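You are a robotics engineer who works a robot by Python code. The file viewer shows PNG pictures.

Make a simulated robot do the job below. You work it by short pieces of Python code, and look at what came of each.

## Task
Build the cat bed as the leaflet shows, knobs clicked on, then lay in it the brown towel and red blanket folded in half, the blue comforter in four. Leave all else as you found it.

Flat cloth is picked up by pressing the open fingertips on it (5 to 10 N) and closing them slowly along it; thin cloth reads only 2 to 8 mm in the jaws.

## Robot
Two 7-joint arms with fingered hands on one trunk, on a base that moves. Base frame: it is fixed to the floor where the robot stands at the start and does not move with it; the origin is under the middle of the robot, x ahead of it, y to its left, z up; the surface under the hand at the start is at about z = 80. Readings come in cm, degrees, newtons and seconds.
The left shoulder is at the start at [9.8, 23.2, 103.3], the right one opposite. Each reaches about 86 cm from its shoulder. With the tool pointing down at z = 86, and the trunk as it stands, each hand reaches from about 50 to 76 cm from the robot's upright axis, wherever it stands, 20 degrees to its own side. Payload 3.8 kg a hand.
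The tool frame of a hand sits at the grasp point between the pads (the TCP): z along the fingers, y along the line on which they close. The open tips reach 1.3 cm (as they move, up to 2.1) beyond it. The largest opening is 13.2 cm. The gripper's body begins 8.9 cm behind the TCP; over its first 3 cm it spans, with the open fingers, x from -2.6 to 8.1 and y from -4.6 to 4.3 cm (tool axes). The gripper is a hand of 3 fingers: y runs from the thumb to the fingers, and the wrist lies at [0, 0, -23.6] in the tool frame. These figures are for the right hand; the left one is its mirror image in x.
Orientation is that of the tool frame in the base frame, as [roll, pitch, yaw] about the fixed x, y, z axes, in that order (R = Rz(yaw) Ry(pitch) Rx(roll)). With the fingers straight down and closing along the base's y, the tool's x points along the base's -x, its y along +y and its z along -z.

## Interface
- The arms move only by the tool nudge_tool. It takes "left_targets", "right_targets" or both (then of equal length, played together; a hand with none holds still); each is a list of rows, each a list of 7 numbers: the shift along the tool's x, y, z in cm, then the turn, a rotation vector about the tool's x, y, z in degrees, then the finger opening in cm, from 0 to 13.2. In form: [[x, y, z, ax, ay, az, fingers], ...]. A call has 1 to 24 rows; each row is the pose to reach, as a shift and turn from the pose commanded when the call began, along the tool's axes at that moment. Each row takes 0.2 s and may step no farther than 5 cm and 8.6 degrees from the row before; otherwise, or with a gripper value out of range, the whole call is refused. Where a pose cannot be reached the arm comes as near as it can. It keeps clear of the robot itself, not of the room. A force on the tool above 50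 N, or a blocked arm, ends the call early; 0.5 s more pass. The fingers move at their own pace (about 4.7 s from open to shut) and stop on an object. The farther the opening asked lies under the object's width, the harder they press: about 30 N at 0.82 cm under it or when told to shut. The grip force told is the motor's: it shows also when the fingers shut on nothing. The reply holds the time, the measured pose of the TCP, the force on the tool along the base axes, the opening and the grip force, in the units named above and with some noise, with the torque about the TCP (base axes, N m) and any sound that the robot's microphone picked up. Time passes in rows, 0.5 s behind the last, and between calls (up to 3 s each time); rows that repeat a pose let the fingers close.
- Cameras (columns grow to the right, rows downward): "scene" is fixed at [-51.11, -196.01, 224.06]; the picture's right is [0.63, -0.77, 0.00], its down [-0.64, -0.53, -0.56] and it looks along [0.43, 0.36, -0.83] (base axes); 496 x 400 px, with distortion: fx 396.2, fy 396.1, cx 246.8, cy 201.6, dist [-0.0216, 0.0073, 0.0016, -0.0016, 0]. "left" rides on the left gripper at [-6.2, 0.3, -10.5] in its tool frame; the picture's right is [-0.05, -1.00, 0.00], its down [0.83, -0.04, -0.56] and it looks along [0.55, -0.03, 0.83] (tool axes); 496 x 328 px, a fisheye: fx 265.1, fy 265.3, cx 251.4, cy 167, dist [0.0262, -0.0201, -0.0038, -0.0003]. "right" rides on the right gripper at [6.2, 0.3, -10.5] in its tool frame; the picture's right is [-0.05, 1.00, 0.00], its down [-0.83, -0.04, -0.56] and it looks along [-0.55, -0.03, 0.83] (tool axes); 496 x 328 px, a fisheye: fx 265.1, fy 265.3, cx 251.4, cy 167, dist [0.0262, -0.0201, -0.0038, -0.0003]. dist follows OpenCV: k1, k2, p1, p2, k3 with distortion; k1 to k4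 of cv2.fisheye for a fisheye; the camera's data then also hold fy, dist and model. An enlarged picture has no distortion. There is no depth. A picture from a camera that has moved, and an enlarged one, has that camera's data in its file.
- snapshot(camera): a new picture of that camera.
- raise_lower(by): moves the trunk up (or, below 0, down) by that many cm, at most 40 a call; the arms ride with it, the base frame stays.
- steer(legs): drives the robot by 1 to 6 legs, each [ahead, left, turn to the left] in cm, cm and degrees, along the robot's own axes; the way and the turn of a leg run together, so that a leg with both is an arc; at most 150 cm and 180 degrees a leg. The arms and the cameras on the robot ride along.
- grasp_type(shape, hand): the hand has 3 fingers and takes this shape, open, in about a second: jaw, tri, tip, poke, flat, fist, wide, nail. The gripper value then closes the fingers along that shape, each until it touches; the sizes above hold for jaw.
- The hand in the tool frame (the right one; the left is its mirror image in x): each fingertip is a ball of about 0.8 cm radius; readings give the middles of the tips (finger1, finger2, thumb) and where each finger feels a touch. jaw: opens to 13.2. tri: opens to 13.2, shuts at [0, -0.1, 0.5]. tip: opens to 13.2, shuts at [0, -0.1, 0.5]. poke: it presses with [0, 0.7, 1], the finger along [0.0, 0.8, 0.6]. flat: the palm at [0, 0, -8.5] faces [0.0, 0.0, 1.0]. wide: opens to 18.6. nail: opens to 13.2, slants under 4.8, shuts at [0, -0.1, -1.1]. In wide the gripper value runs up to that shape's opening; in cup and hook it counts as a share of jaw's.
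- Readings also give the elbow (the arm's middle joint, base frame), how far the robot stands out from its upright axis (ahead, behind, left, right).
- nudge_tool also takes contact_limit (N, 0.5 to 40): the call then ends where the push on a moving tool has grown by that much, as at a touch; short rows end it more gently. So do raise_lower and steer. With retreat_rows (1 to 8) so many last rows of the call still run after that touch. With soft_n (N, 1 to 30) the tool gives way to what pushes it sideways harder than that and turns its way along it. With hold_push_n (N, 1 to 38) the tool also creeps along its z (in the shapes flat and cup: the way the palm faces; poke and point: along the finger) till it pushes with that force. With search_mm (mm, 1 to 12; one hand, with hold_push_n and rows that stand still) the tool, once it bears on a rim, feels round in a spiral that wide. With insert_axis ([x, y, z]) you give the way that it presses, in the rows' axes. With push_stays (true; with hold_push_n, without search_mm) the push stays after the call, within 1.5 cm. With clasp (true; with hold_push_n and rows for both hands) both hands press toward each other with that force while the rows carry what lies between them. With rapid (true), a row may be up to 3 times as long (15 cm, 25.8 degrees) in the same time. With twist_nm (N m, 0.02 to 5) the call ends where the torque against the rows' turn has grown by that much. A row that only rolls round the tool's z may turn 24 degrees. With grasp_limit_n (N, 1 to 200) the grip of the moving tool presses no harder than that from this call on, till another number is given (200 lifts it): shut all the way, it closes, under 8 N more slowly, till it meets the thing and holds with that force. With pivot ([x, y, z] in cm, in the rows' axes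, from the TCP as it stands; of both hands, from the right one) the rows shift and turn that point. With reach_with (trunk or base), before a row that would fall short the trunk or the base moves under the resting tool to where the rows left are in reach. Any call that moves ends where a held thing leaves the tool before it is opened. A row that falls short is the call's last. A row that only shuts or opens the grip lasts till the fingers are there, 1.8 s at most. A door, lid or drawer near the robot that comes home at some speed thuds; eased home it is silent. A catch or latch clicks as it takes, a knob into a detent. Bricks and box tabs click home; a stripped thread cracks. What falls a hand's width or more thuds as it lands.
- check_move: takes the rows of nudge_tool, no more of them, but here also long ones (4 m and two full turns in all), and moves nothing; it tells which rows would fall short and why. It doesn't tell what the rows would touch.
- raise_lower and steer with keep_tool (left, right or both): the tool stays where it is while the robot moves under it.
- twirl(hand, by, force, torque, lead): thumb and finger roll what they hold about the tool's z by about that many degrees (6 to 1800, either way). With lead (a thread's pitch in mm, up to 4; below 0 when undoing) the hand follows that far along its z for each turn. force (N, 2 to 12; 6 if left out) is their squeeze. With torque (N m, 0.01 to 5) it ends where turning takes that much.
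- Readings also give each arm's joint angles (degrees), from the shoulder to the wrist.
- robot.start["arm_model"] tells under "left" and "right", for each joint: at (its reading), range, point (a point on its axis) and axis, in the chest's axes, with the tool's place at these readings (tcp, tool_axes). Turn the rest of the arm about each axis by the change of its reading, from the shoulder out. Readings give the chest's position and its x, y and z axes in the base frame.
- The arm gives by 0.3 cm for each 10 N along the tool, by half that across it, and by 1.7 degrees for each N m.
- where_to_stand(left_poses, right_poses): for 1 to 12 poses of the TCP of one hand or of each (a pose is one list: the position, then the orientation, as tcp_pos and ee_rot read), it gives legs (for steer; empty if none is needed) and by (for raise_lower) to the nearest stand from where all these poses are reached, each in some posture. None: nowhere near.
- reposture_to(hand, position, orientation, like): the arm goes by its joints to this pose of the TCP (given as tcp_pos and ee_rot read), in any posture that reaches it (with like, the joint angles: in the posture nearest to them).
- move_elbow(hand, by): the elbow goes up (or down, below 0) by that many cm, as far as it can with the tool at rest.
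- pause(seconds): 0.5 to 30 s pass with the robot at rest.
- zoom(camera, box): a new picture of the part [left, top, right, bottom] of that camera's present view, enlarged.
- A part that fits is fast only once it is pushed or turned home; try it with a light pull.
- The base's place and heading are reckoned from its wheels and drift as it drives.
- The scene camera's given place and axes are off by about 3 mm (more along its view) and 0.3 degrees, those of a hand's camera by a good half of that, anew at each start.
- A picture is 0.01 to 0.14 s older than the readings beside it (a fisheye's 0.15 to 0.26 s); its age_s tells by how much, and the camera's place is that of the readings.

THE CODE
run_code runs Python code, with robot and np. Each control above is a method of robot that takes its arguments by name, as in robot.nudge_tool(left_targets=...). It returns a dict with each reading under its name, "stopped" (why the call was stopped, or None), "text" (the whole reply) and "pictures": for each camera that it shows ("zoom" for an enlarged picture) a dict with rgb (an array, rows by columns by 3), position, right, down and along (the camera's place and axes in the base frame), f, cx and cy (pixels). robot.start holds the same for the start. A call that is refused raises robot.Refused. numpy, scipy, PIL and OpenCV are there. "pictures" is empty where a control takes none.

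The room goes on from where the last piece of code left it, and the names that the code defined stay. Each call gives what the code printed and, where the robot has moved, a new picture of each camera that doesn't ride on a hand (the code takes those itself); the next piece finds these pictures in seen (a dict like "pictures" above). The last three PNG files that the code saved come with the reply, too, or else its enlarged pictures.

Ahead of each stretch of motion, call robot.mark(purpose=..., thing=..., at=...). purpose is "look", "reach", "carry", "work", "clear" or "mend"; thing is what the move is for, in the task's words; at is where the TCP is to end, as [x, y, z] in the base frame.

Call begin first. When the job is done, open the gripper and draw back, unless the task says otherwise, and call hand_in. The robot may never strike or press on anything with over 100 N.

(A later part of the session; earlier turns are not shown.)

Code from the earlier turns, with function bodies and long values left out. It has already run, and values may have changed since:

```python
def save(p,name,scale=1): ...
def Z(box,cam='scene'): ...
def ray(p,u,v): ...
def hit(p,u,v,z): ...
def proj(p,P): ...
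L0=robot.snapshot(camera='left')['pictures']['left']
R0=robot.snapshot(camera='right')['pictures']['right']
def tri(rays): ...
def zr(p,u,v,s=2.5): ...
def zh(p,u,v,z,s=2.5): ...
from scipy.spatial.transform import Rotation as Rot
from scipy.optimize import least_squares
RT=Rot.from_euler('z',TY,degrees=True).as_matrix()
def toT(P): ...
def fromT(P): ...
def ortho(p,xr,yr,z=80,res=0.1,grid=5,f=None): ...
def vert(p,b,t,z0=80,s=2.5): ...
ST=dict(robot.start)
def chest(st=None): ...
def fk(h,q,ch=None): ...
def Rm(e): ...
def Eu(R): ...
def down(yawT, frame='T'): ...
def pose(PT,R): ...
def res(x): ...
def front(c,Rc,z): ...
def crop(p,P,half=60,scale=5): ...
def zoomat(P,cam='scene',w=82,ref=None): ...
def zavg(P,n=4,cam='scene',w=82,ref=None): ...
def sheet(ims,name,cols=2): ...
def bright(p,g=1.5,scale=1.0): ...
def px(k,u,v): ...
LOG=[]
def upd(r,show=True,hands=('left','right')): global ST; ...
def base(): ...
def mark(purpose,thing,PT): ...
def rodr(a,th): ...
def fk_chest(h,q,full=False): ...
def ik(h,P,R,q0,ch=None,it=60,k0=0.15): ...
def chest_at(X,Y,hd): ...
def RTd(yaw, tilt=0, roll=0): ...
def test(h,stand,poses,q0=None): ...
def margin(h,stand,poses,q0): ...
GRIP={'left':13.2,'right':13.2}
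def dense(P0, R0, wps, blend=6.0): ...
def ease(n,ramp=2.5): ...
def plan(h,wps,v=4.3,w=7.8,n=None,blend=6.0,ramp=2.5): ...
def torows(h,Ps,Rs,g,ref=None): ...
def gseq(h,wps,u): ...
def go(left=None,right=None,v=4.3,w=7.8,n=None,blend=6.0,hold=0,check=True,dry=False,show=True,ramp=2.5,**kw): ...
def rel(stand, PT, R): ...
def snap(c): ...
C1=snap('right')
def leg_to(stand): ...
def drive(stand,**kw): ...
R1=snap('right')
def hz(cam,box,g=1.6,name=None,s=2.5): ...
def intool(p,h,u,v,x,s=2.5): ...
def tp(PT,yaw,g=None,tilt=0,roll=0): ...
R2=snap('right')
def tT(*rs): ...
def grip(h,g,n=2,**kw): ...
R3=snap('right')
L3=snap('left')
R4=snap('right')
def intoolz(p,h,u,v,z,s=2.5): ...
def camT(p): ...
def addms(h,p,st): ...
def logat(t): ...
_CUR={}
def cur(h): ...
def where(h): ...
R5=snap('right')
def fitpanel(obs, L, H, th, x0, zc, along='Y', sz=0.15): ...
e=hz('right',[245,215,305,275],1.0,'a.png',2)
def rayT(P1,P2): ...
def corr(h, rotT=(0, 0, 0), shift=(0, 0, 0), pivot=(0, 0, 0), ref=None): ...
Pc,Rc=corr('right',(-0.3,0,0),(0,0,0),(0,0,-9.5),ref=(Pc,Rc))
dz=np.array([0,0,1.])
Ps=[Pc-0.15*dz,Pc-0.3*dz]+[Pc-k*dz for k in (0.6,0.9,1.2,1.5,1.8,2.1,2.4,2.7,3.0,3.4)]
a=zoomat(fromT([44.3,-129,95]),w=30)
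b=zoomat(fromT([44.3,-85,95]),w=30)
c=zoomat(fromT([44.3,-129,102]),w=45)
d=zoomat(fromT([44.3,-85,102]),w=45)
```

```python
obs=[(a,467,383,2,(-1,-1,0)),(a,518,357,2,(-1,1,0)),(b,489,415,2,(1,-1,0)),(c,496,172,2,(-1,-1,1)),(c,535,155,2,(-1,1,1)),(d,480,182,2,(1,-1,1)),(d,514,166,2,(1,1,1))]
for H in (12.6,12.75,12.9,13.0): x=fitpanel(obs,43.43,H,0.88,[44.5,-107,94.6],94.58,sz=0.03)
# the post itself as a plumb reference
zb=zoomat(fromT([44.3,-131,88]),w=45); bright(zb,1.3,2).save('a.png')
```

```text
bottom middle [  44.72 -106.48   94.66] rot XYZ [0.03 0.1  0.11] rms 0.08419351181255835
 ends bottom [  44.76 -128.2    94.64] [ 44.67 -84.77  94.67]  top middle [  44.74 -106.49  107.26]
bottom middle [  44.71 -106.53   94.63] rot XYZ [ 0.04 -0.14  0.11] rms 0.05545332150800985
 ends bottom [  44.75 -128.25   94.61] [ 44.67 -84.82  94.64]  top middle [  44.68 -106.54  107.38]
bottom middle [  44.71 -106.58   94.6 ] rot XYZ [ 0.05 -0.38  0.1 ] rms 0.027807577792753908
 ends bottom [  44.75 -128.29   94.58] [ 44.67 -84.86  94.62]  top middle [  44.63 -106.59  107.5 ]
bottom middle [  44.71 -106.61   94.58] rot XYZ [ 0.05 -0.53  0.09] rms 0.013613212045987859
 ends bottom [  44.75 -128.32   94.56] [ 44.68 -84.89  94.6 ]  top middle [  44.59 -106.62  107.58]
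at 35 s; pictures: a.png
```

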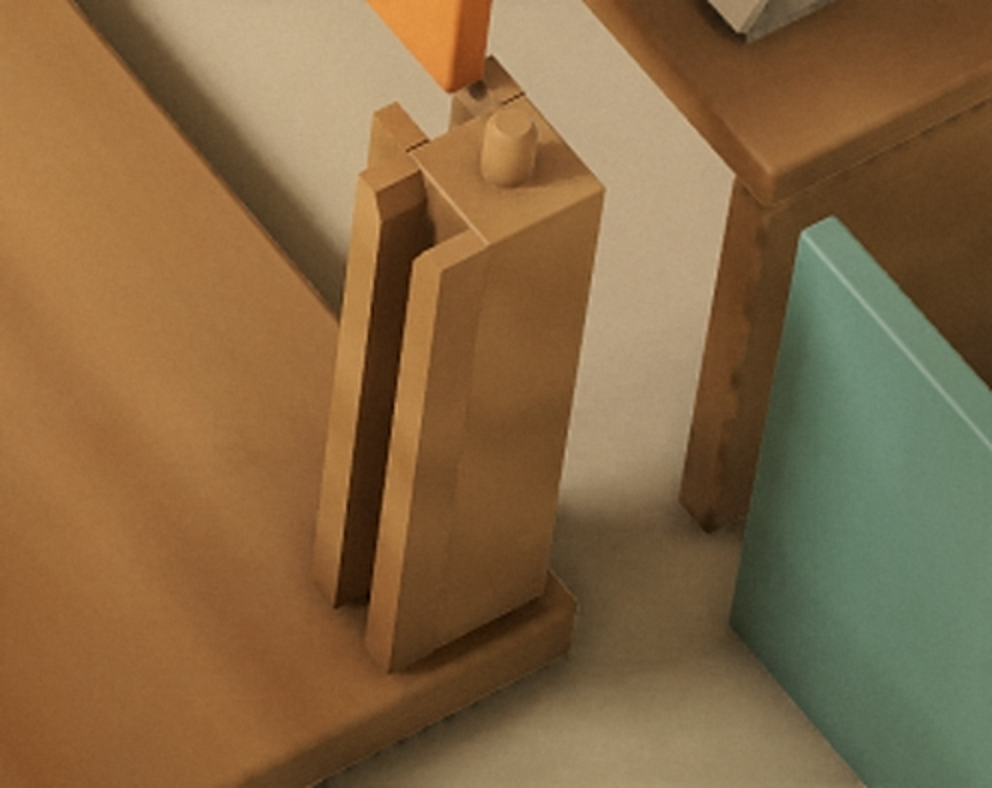

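```python
Pc,Rc=corr('right',(0,0.3,-0.15),(-0.43,-0.48,0),(0,0,-9.6))
P0,_=cur('right')
Ps=[0.6*P0+0.4*Pc+0.15*dz,Pc+0.15*dz,Pc+0.05*dz]+[Pc-k*dz for k in (0.2,0.5,0.8,1.2,1.6,2.1,2.6,3.2)]
r=upd(robot.nudge_tool(right_targets=torows('right',Ps,[Rc]*len(Ps),0),contact_limit=4),True,('right',))
where('right')
a=zoomat(fromT([44.3,-129,95]),w=30); b=zoomat(fromT([44.3,-85,95]),w=30)
bright(a,1.2,2).save('a.png'); bright(b,1.2,2).save('b.png')
```

```text
t 38.2 stopped: None
  right T [  43.62 -107.96  101.37] rotT [177.1   0.  -91. ] F(T) [ 0.5 -0.2 -2.5] tq [0.04 0.06 0.01] w 0.67 gf 30.2 q [93.8, 63.2, -65.0, 71.0, -84.5, 99.2, 59.7]
   * right_touch : [[1.06, 0.27, 0.41], [-1.1, 0.26, 0.44], [0.01, -0.58, 0.28]]
   * right joints allow a turn about the tool's z of : [110.0, -230.0]
right T [  43.65 -107.96  101.37] rotT [177.16  -0.04 -91.  ]
at 38 s; pictures: scene, a.png, b.png
```

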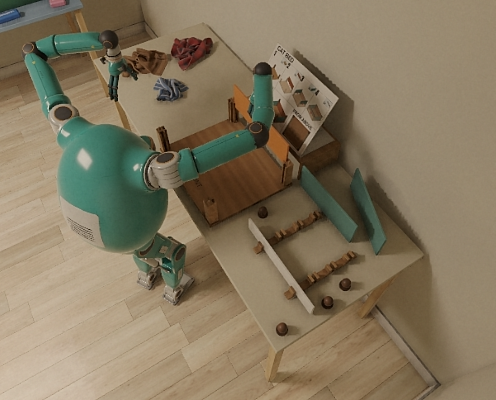

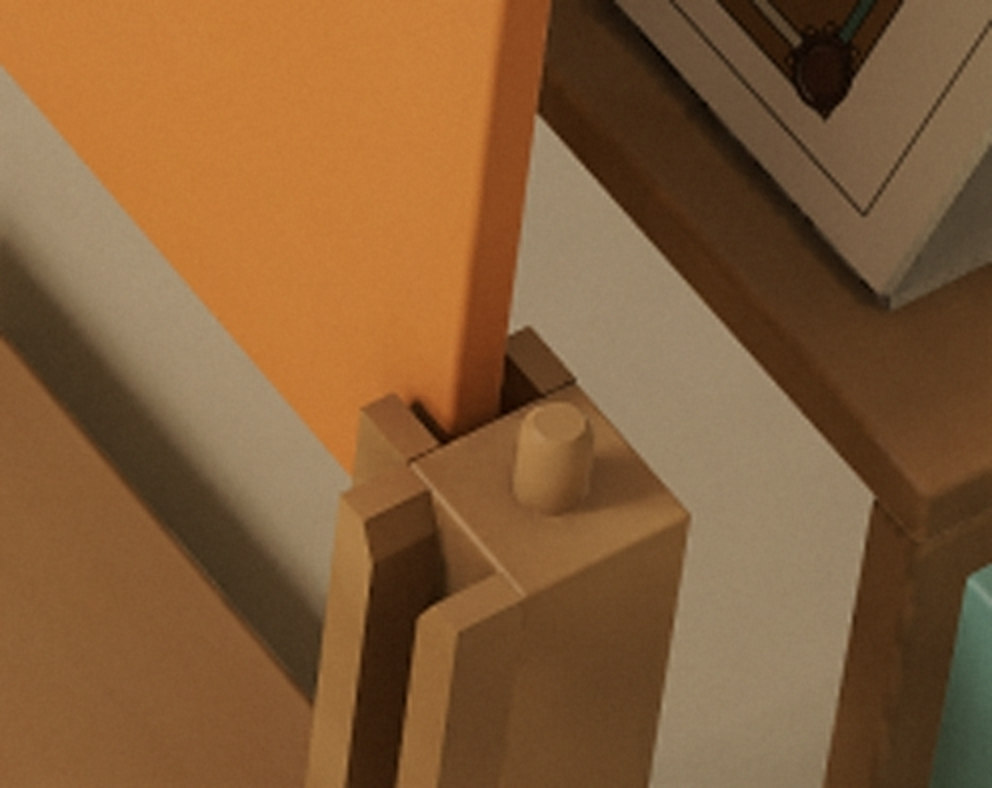

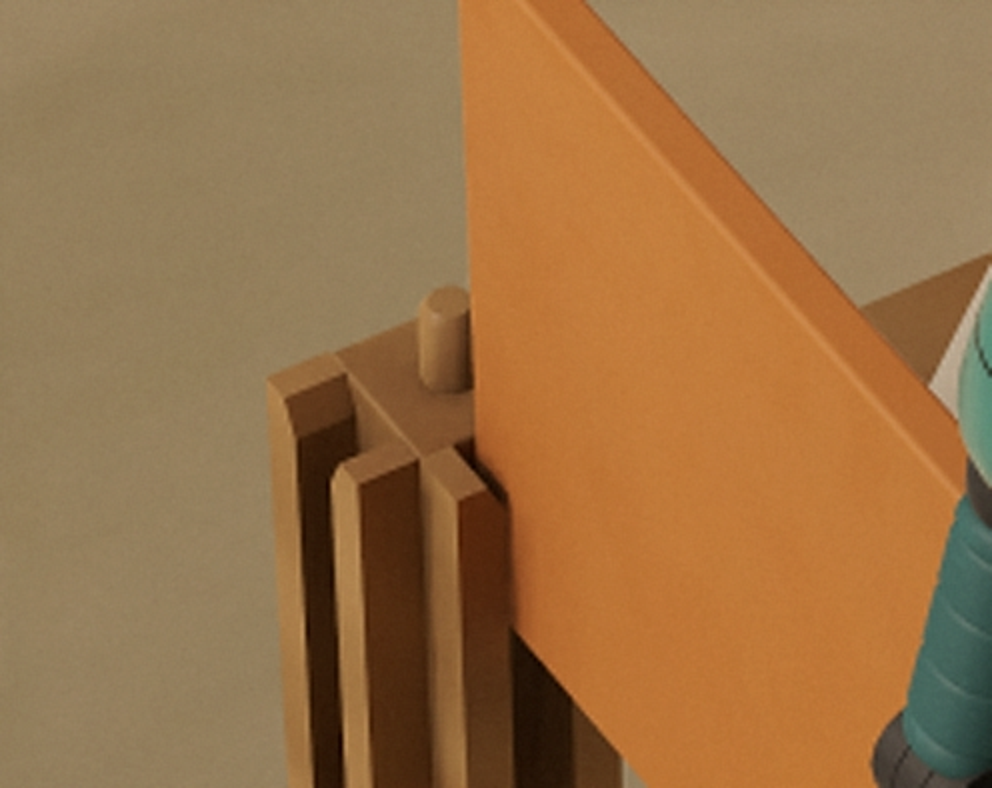

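```python
def line(h,Pc,Rc,steps,g,**kw):
    Ps=[Pc+np.array(s,float) if np.ndim(s) else Pc+s*dz for s in steps]
    r=upd(robot.nudge_tool(**{h+'_targets':torows(h,Ps,[Rc]*len(Ps),g)},**kw),True,(h,)); GRIP[h]=g if np.ndim(g)==0 else g[-1]; where(h); return r
Pc,Rc=corr('right',(0,0,0.2),(0.1,0,0))
line('right',Pc,Rc,[-0.5*k for k in range(1,19)]+[-9.4,-9.7,-10.0,-10.3,-10.6,-10.9],0,contact_limit=7)
a=zoomat(fromT([44.3,-129,90]),w=45); b=zoomat(fromT([44.3,-85,90]),w=45)
bright(a,1.2,2).save('a.png'); bright(b,1.2,2).save('b.png')
```

```text
t 43.5 stopped: stopped in row 24 (right hand): the force on the tool changed by as much as was asked; the commanded pose now lies on the row's line, as far along as the tool got
  right T [  43.74 -107.96   91.37] rotT [177.1  -0.1 -91. ] F(T) [ 0.1  0.1 -1.5] tq [ 0.    0.02 -0.01] w 0.7 gf 29.7 q [84.7, 60.9, -67.0, 72.0, -88.4, 89.2, 59.6]
   * right_touch : [[1.11, 0.35, 0.44], [-1.21, 0.36, 0.39], [0.02, -0.59, 0.35]]
   * right joints allow a turn about the tool's z of : [110.0, -230.0]
   * stopped in row 24 (right hand) : the force on the tool changed by as much as was asked; the commanded pose now lies on the row's line, as far along as the tool got
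right T [  43.76 -107.95   91.39] rotT [177.14  -0.09 -90.98]
at 44 s; pictures: scene, a.png, b.png
```

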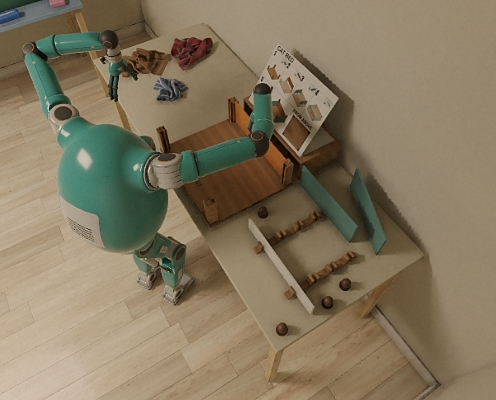

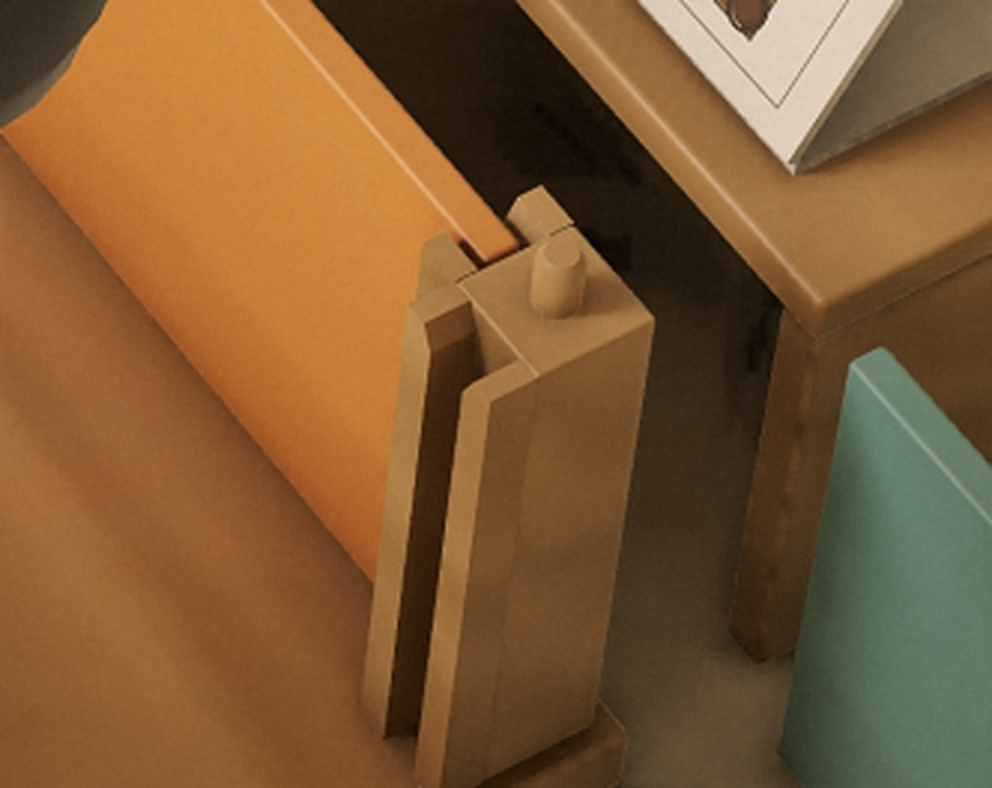

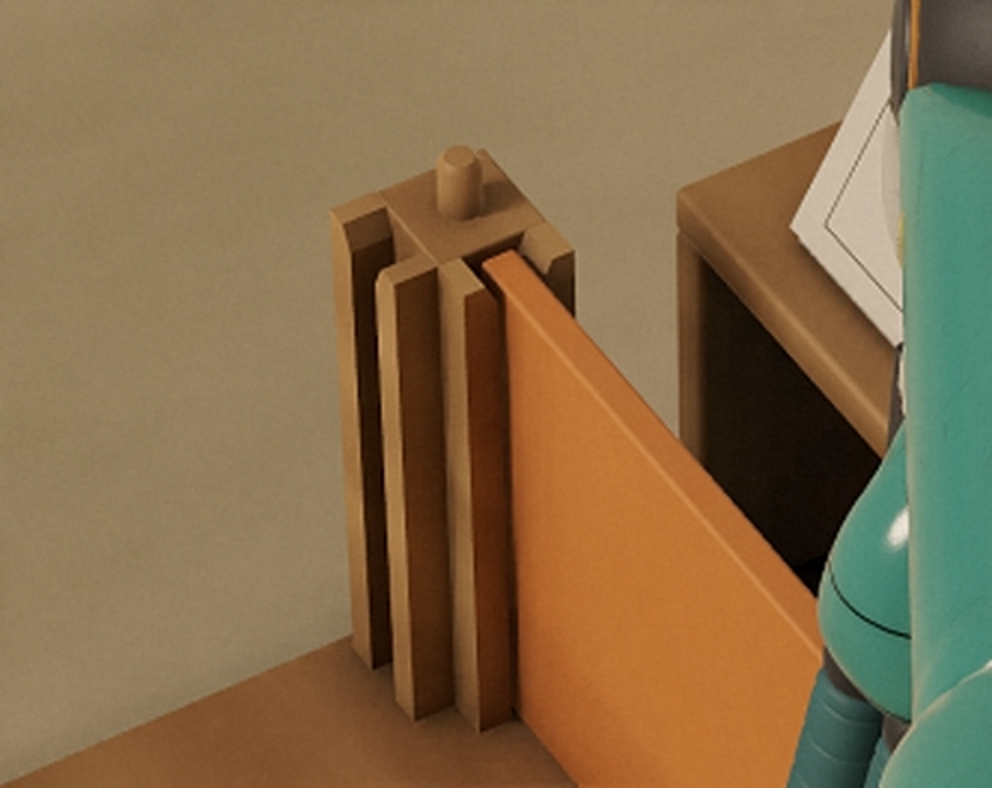

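```python
mark('clear','orange back panel',[43.75,-108,101])
grip('right',3.2,1)
t1a=zoomat(fromT([50,-134,87]),w=45); t1b=zoomat(fromT([50,-169,87]),w=45)
t2a=zoomat(fromT([68,-146,87]),w=45); t2b=zoomat(fromT([55,-179,87]),w=45)
sheet([bright(x,1.2,1.25) for x in (t1a,t1b,t2a,t2b)],'a.png')
c=go(right=[tp([43.75,-108,101],-91),tp([49.3,-152.4,103],-90.5),tp([49.3,-152.4,90.3],-90.5)],dry=True)
test('right',(-20.85,-108.9,29.4),[('t1',[49.3,-152.4,90.3],RTd(-90.5)),('up',[49.3,-152.4,107],RTd(-90.5)),('mid',[35,-120,107],RTd(-45)),('L',[25,-84.5,107],RTd(0)),('L',[25,-84.5,91],RTd(0))],ST['right_joint angles'])
```

```text
t 44.6 stopped: None
  right T [  43.71 -107.97   91.29] rotT [177.2  -0.1 -91. ] F(T) [ 0.2 -0.2  0.1] tq [ 0.04  0.03 -0.01] w 3.29 gf 0.1 q [84.6, 61.0, -67.0, 72.1, -88.4, 89.1, 59.6]
   * left_mean force : [0.04, -0.19, -0.16]
   * right_mean force : [0.18, 0.07, 0.31]
   * right joints allow a turn about the tool's z of : [110.0, -230.0]
  tips [[1.12, 2.3, 0.55], [-1.18, 2.26, 0.47], [0.03, -2.48, 0.42]]
CHECK rows 17 : every row is in reach
right fingertips at the last pose, as now bent (base frame): [[38.1, -164.8, 89.9], [38.8, -162.5, 89.9], [43.0, -165.2, 90.0]]
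  t1         err 0.00 [ 62.  89. -66.  41. -72.  81.  -3.] elbow [  20. -148.  118.]
  up         err 0.00 [ 94.  90. -79.  30. -81. 100.  -9.] elbow [  21. -145.  125.]
  mid        err 0.00 [107.  93. -81. 104. -71.  94.  19.] elbow [  20. -145.  128.]
  L          err 0.00 [122.  36. -89.  72. -65.  88.  -1.] elbow [  22. -114.  130.]
  L          err 0.00 [110.  32. -96.  76. -75.  73.   3.] elbow [  24. -113.  123.]
at 45 s; pictures: scene, a.png
```

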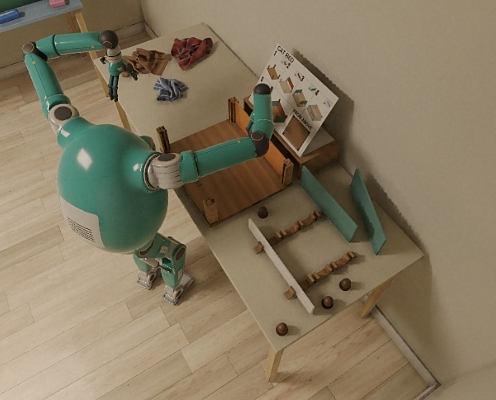

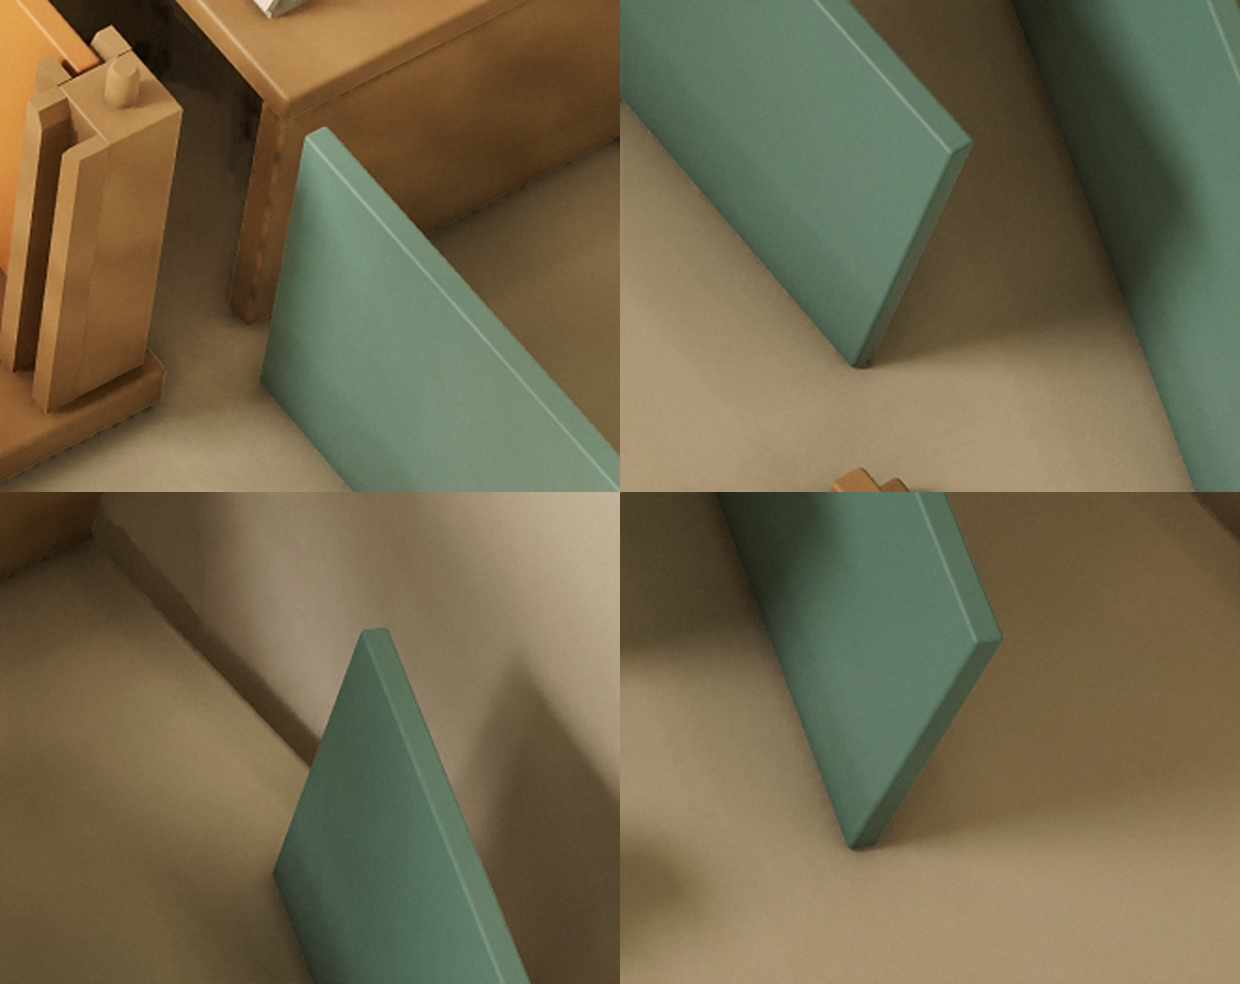

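```python
s=1.25
for z in (93,): 
    print('t1 top',toT(zh(t1a,304,135,z,s)),toT(zh(t1a,326,125,z,s)),toT(zh(t1b,951-620,152,z,s)),toT(zh(t1b,972-620,142,z,s)))
    print('t1 bottom',toT(zh(t1a,261,382,80,s)),toT(zh(t1b,855-620,369,80,s)))
    print('t2 top',toT(zh(t2a,362,630-492,z,s)),toT(zh(t2a,388,627-492,z,s)),toT(zh(t2b,977-620,643-492,z,s)),toT(zh(t2b,1003-620,639-492,z,s)))
    print('t2 bottom',toT(zh(t2a,273,875-492,80,s)),toT(zh(t2b,849-620,851-492,80,s)))
go(right=[tp([43.72,-108,101.5],-91,3.2),tp([49.2,-152.4,102],-90.5,3.6)],blend=4)
where('right')
mark('reach','first teal side panel',[49.2,-152.4,90.3])
R6=snap('right'); save(R6,'a.png',2.5)
```

```text
t1 top [  49.11 -133.75   93.  ] [  49.93 -133.78   93.  ] [  49.11 -168.86   93.  ] [  49.84 -168.91   93.  ]
t1 bottom [  49.18 -133.79   80.  ] [  49.19 -168.89   80.  ]
t2 top [  68.05 -146.42   93.  ] [  68.82 -146.76   93.  ] [  54.57 -178.91   93.  ] [  55.27 -179.19   93.  ]
t2 bottom [  68.07 -146.43   80.  ] [  54.58 -178.86   80.  ]
t 48.0 stopped: None
  right T [  49.37 -152.34  102.09] rotT [179.7   0.1 -90.4] F(T) [-0.   0.1  0.2] tq [-0.01  0.01 -0.01] w 3.77 gf 0.0 q [76.7, 91.4, -61.2, 36.4, -83.4, 96.8, -5.2]
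   * right joints allow a turn about the tool's z of : [170.0, -160.0]
right T [  49.37 -152.34  102.08] rotT [179.71   0.1  -90.42]
at 48 s; pictures: scene, a.png
```

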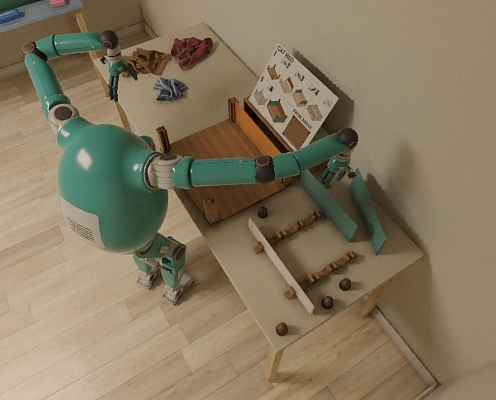

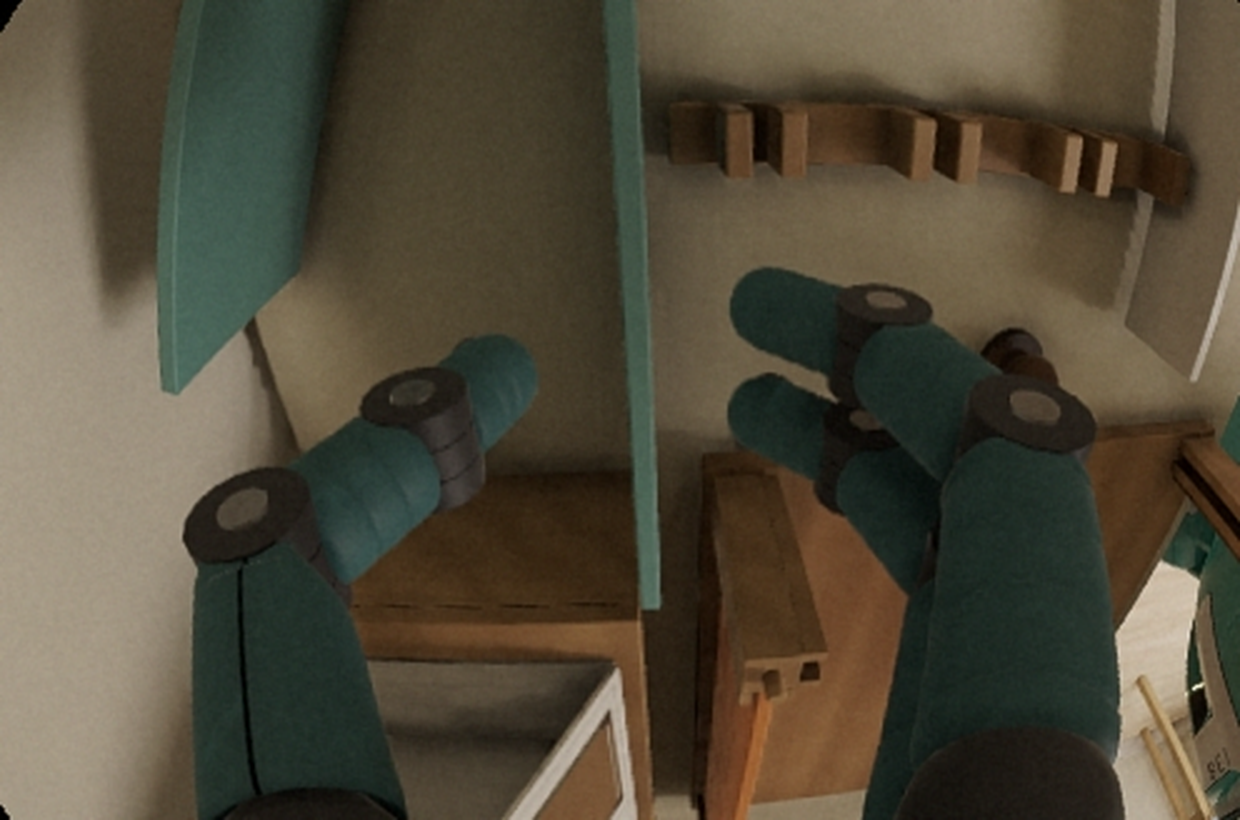

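```python
Q=[toT(zh(R6,*uv,93.35)) for uv in [(604,2),(635,2),(641,609),(661,608)]]
print(Q, 'post',toT(zh(R6,745,661,94.9)),toT(zh(R6,826,652,94.9)))
A=(Q[0]+Q[1])/2; B=(Q[2]+Q[3])/2; u=(B-A)/np.linalg.norm(B-A); M=B-u*17.6
yaw=np.degrees(np.arctan2(u[1],u[0]))-180; print(M,yaw)
if np.linalg.norm(M[:2]-[49.2,-152.4])<1:
    go(right=[tp([M[0]+0.06,M[1],97],yaw,3.0),tp([M[0]+0.06,M[1],90.3],yaw,3.0)],v=3.0)
    where('right')
    R7=snap('right'); save(R7,'a.png',2.5)
    print([intoolz(R7,'right',*uv,-3.05) for uv in [(568,2),(660,2)]])
```

```text
[array([  49.7 , -159.08,   93.35]), array([  48.87, -159.02,   93.35]), array([  49.93, -135.28,   93.35]), array([  49.04, -135.29,   93.35])] post [  45.31 -132.93   94.9 ] [  41.5  -133.06   94.9 ]
[  49.34 -152.88   93.35] -90.48041899668532
t 49.9 stopped: None
  right T [  49.44 -152.89   90.36] rotT [-179.8   -0.4  -90.3] F(T) [0.1 0.  0.1] tq [-0.01  0.03  0.  ] w 3.1 gf 0.2 q [62.0, 88.9, -65.7, 40.3, -72.3, 80.4, -4.4]
   * right joints allow a turn about the tool's z of : [170.0, -160.0]
right T [  49.46 -152.91   90.38] rotT [-179.75   -0.36  -90.34]
[array([ 6.35, -0.4 , -3.05]), array([ 6.29,  0.56, -3.05])]
at 50 s; pictures: scene, a.png
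```

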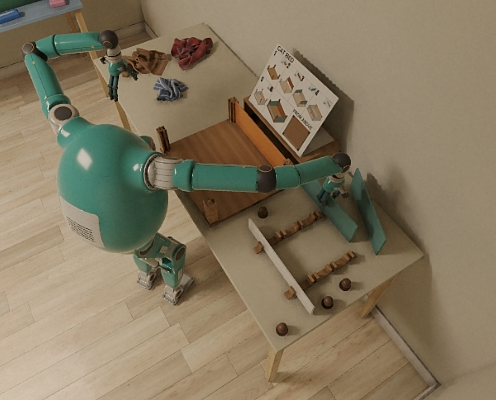

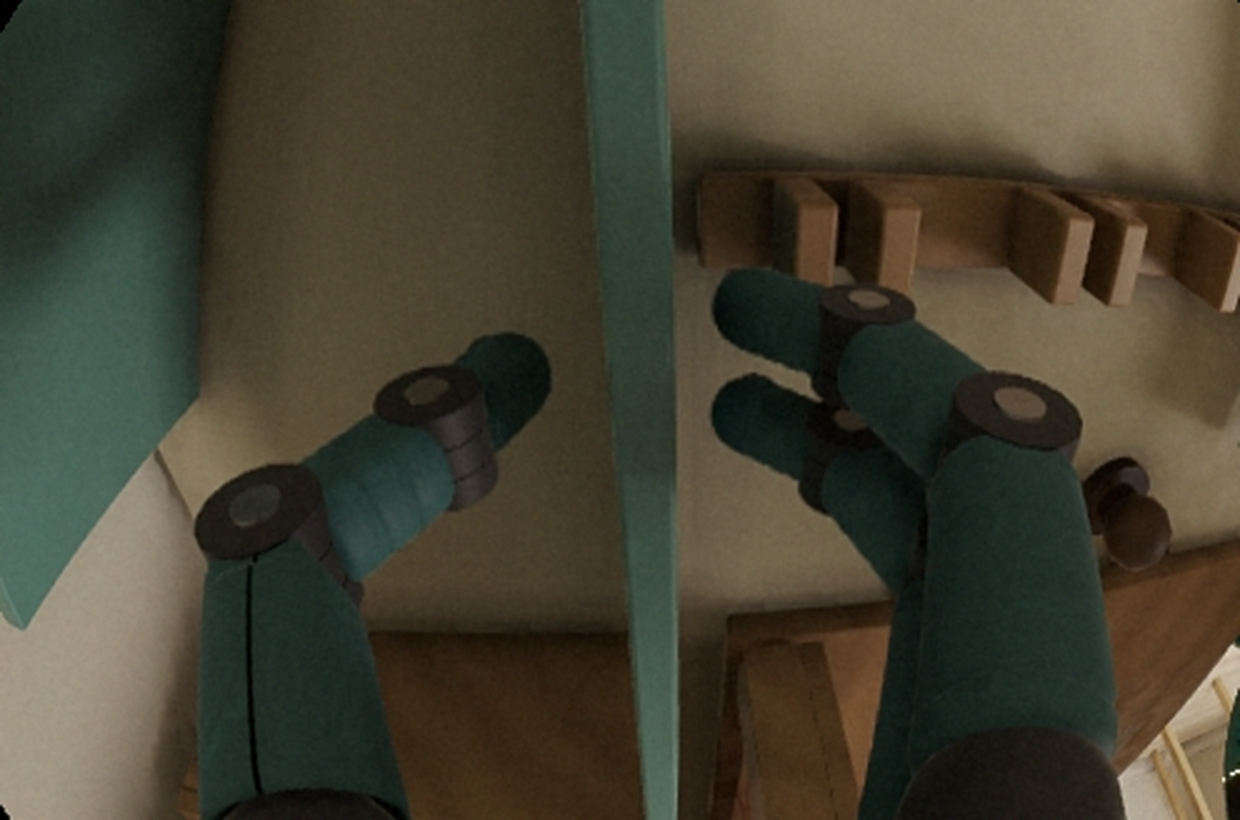

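```python
grip('right',0,3)
mark('carry','first teal side panel',[24.8,-84.9,91.6])
P0=toT(cur('right')[0]); zpick=P0[2]
if 0.4<ST['right_grip_width']<1.0:
    go(right=[tp([P0[0],P0[1],98],-90.4),tp([48.2,-151.5,108.3],-90.4),tp([37,-122,108.5],-50),tp([25,-86,108.3],-0.6,roll=-2.8),tp([24.8,-85.0,106.6],-0.6,roll=-2.8)],blend=4,v=4.0,w=6.5)
    where('right')
    R8=snap('right'); L8=snap('left'); save(R8,'a.png',2.5); save(L8,'b.png',2.5)
    s1=hz('scene',[145,70,265,170],1.2,'c.png')
```

```text
t 52.4 stopped: None
  right T [  49.46 -152.92   90.35] rotT [-179.8   -0.4  -90.3] F(T) [0.1 0.  0.1] tq [-0.03  0.01  0.  ] w 0.67 gf 29.5 q [62.0, 88.8, -65.6, 40.2, -72.4, 80.5, -4.5]
   * left_mean force : [0.13, -0.28, -0.38]
   * right_mean force : [0.04, 0.07, 0.21]
   * right_touch : [[1.21, 0.37, 0.46], [-1.21, 0.38, 0.41], [0.02, -0.47, 0.34]]
   * right joints allow a turn about the tool's z of : [170.0, -160.0]
  tips [[1.21, 0.84, 0.46], [-1.27, 0.94, 0.56], [0.04, -1.04, 0.27]]
t 59.0 stopped: None
  right T [ 24.89 -84.89 106.54] rotT [177.2  -0.1  -0.7] F(T) [ 0.  -0.1 -2. ] tq [ 0.02 -0.   -0.01] w 0.6 gf 30.1 q [113.4, 33.5, -73.8, 70.9, -77.7, 99.6, 3.0]
   * right_touch : [[1.25, 0.39, 0.53], [-1.21, 0.36, 0.56], [0.03, -0.41, 0.29]]
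   * right joints allow a turn about the tool's z of : [170.0, -170.0]
right T [ 25.08 -84.88 106.53] rotT [177.19  -0.21  -0.71]
at 59 s; pictures: scene, a.png, b.png, c.png
```

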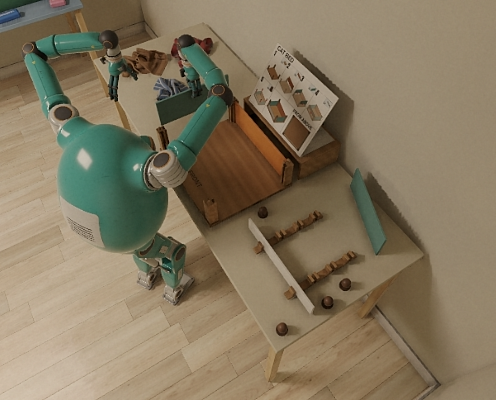

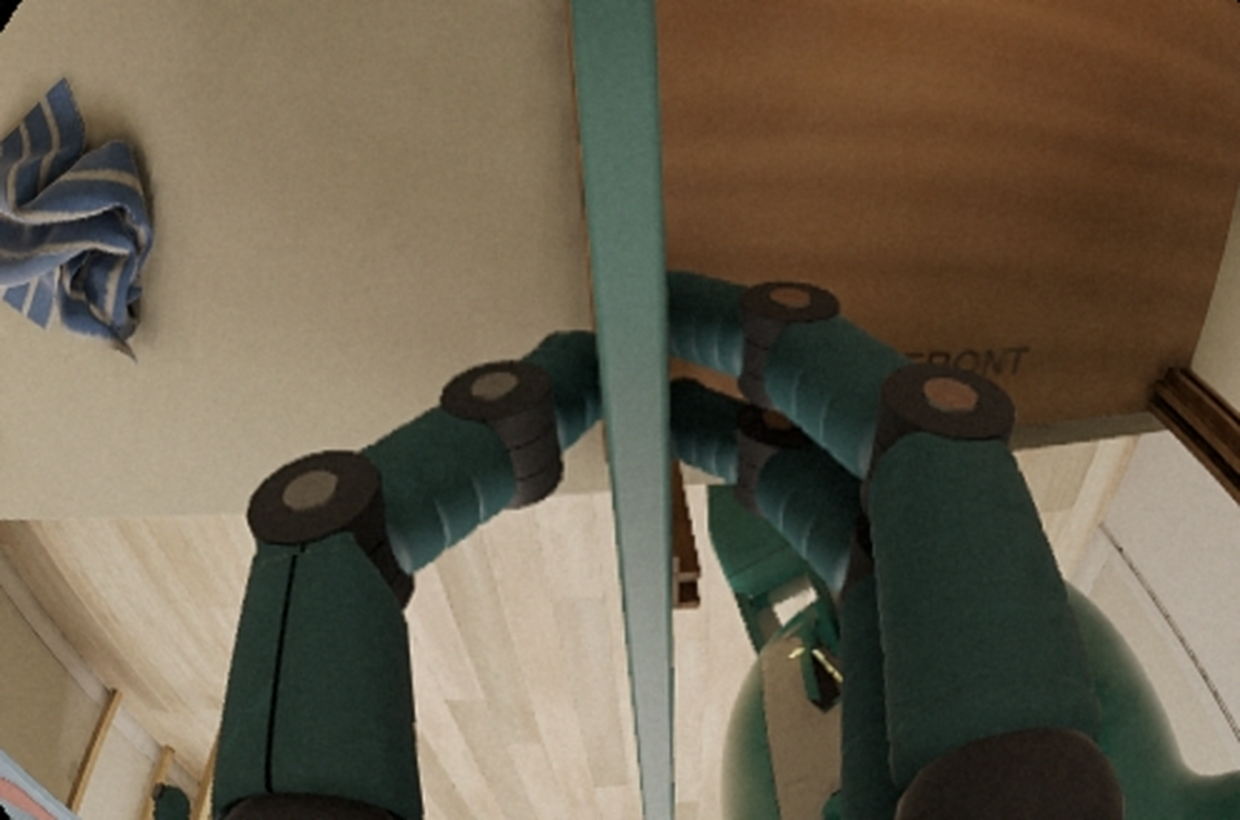

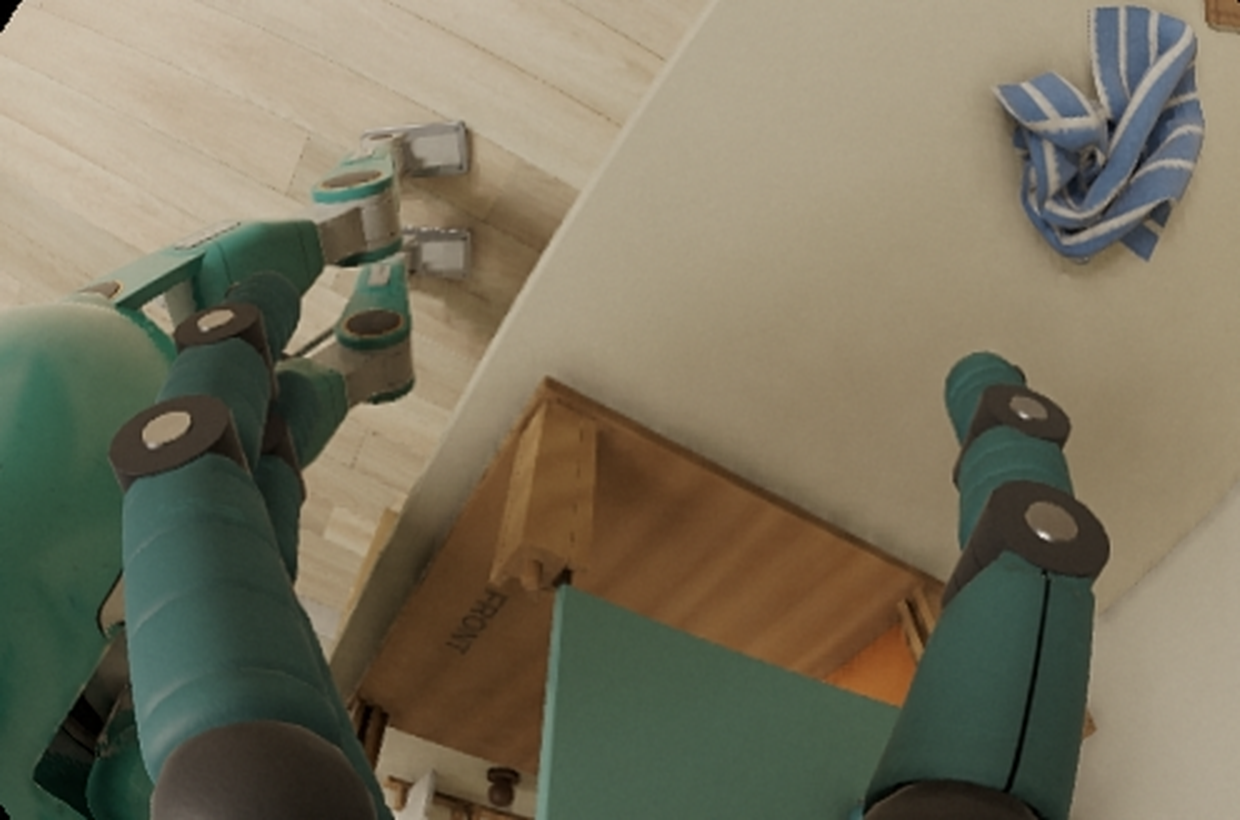

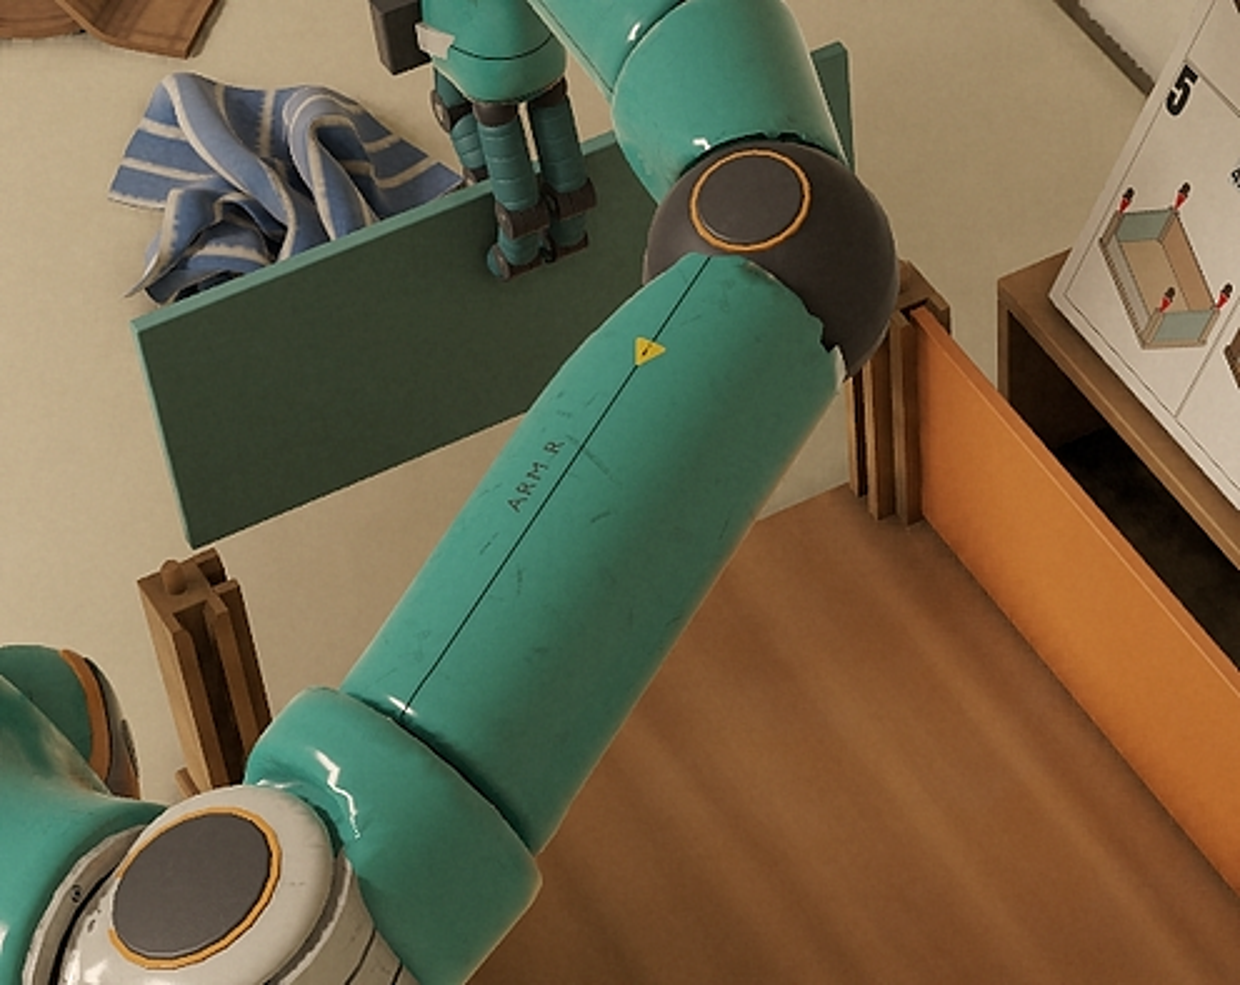

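```python
SAM={'left':[],'right':[]}
def addsam(h,p,st): SAM[h].append((np.array(st[h+'_tcp_pos']),Rm(st[h+'_ee_rot']),*camT(p)))
addsam('right',R0,robot.start); addsam('left',L0,robot.start)
for p,t in ((C1,9.9),(R1,21.0),(R2,23.1),(R3,28.7),(R4,31.2),(R5,33.4),(R6,48.0),(R7,49.9),(R8,59.0)): addsam('right',p,logat(t))
addsam('left',L3,logat(28.7)); addsam('left',L8,logat(59.0))
NOM={}
for h,sg in (('right',1),('left',-1)):
    al=np.array([-0.55*sg,-0.03,0.83]); rt=np.array([-0.05,1.0*sg,0]); dn=np.array([-0.83*sg,-0.04,-0.56])
    NOM[h]=(np.array([6.2*sg,0.3,-10.5]),Rot.from_matrix(np.stack([rt,dn,al],1)).as_matrix())
CAL={}
def calib(h,show=False):
    def res(x):
        out=[]; Rw=Rot.from_rotvec(np.radians(x[6:9])).as_matrix(); Rmn=NOM[h][1]@Rot.from_rotvec(np.radians(x[9:12])).as_matrix()
        for P,R,c,Rc in SAM[h][-60:]+SAM[h][:10]:
            out+=list((P+R@(NOM[h][0]+x[0:3])+x[3:6]-c)/0.03); out+=list(np.degrees(Rot.from_matrix(Rw@R@Rmn@Rc.T).as_rotvec())/0.05)
        return out+list(x[0:3]/0.04)+list(x[3:6]/0.3)+list(x[6:9]/0.3)+list(x[9:12]/0.4)
    f=least_squares(res,np.zeros(12)); x=f.x
    CAL[h]=(NOM[h][0]+x[:3],x[3:6],Rot.from_rotvec(np.radians(x[6:9])).as_matrix(),NOM[h][1]@Rot.from_rotvec(np.radians(x[9:12])).as_matrix())
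    if show: print(h,x.round(2),'rms',np.sqrt(np.mean(f.fun**2)))
calib('right',True); calib('left',True)
def cur(h):
    key=(ST['t'],len(LOG))
    if _CUR.get(h,(None,))[0]!=key:
        p=robot.snapshot(camera=h)['pictures'][h]; addsam(h,p,ST); c,Rc=camT(p)
        if len(SAM[h])<25 or len(SAM[h])%8==0: calib(h)
        m,w,Rw,Rmn=CAL[h]; R=Rw.T@Rc@Rmn.T; P=c-w-R@m
        if np.linalg.norm(P-np.array(ST[h+'_tcp_pos']))>0.25: print('   (camera pose differs from reading by',(P-np.array(ST[h+'_tcp_pos'])).round(2),')')
        _CUR[h]=(key,P,R,p)
    return _CUR[h][1].copy(),_CUR[h][2].copy()
def fixp(p,h):
    p=dict(p); m,w,Rw,Rmn=CAL[h]; p['position']=np.array(p['position'])-w
    for k in ('right','down','along'): p[k]=Rw.T@np.array(p[k])
    return p
def snap(c):
    p=robot.snapshot(camera=c)['pictures'][c]; return fixp(p,c) if c!='scene' else p
def Z(box,cam='scene'):
    p=robot.zoom(camera=cam,box=[float(x) for x in box])['pictures']['zoom']; return fixp(p,cam) if cam!='scene' else p
_CUR.clear(); where('right')
a=zoomat(fromT([7,-84,101]),w=42); b=zoomat(fromT([42.5,-84,108]),w=30)
c=hz('left',[195,205,255,265],1.0)
bright(a,1.3,2.5).save('a.png'); bright(b,1.3,2).save('b.png'); bright(c,1.1,2).save('c.png')
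```

```text
right [-0.04  0.01  0.    0.11  0.06 -0.01  0.01 -0.08 -0.01  0.06 -0.    0.19] rms 0.4544873831673055
left [ 0.03  0.01  0.   -0.02 -0.08 -0.07  0.03 -0.1   0.03 -0.01 -0.05 -0.1 ] rms 0.25035263948711295
right T [ 24.89 -84.88 106.54] rotT [177.22  -0.11  -0.71]
at 59 s; pictures: a.png, b.png, c.png
```

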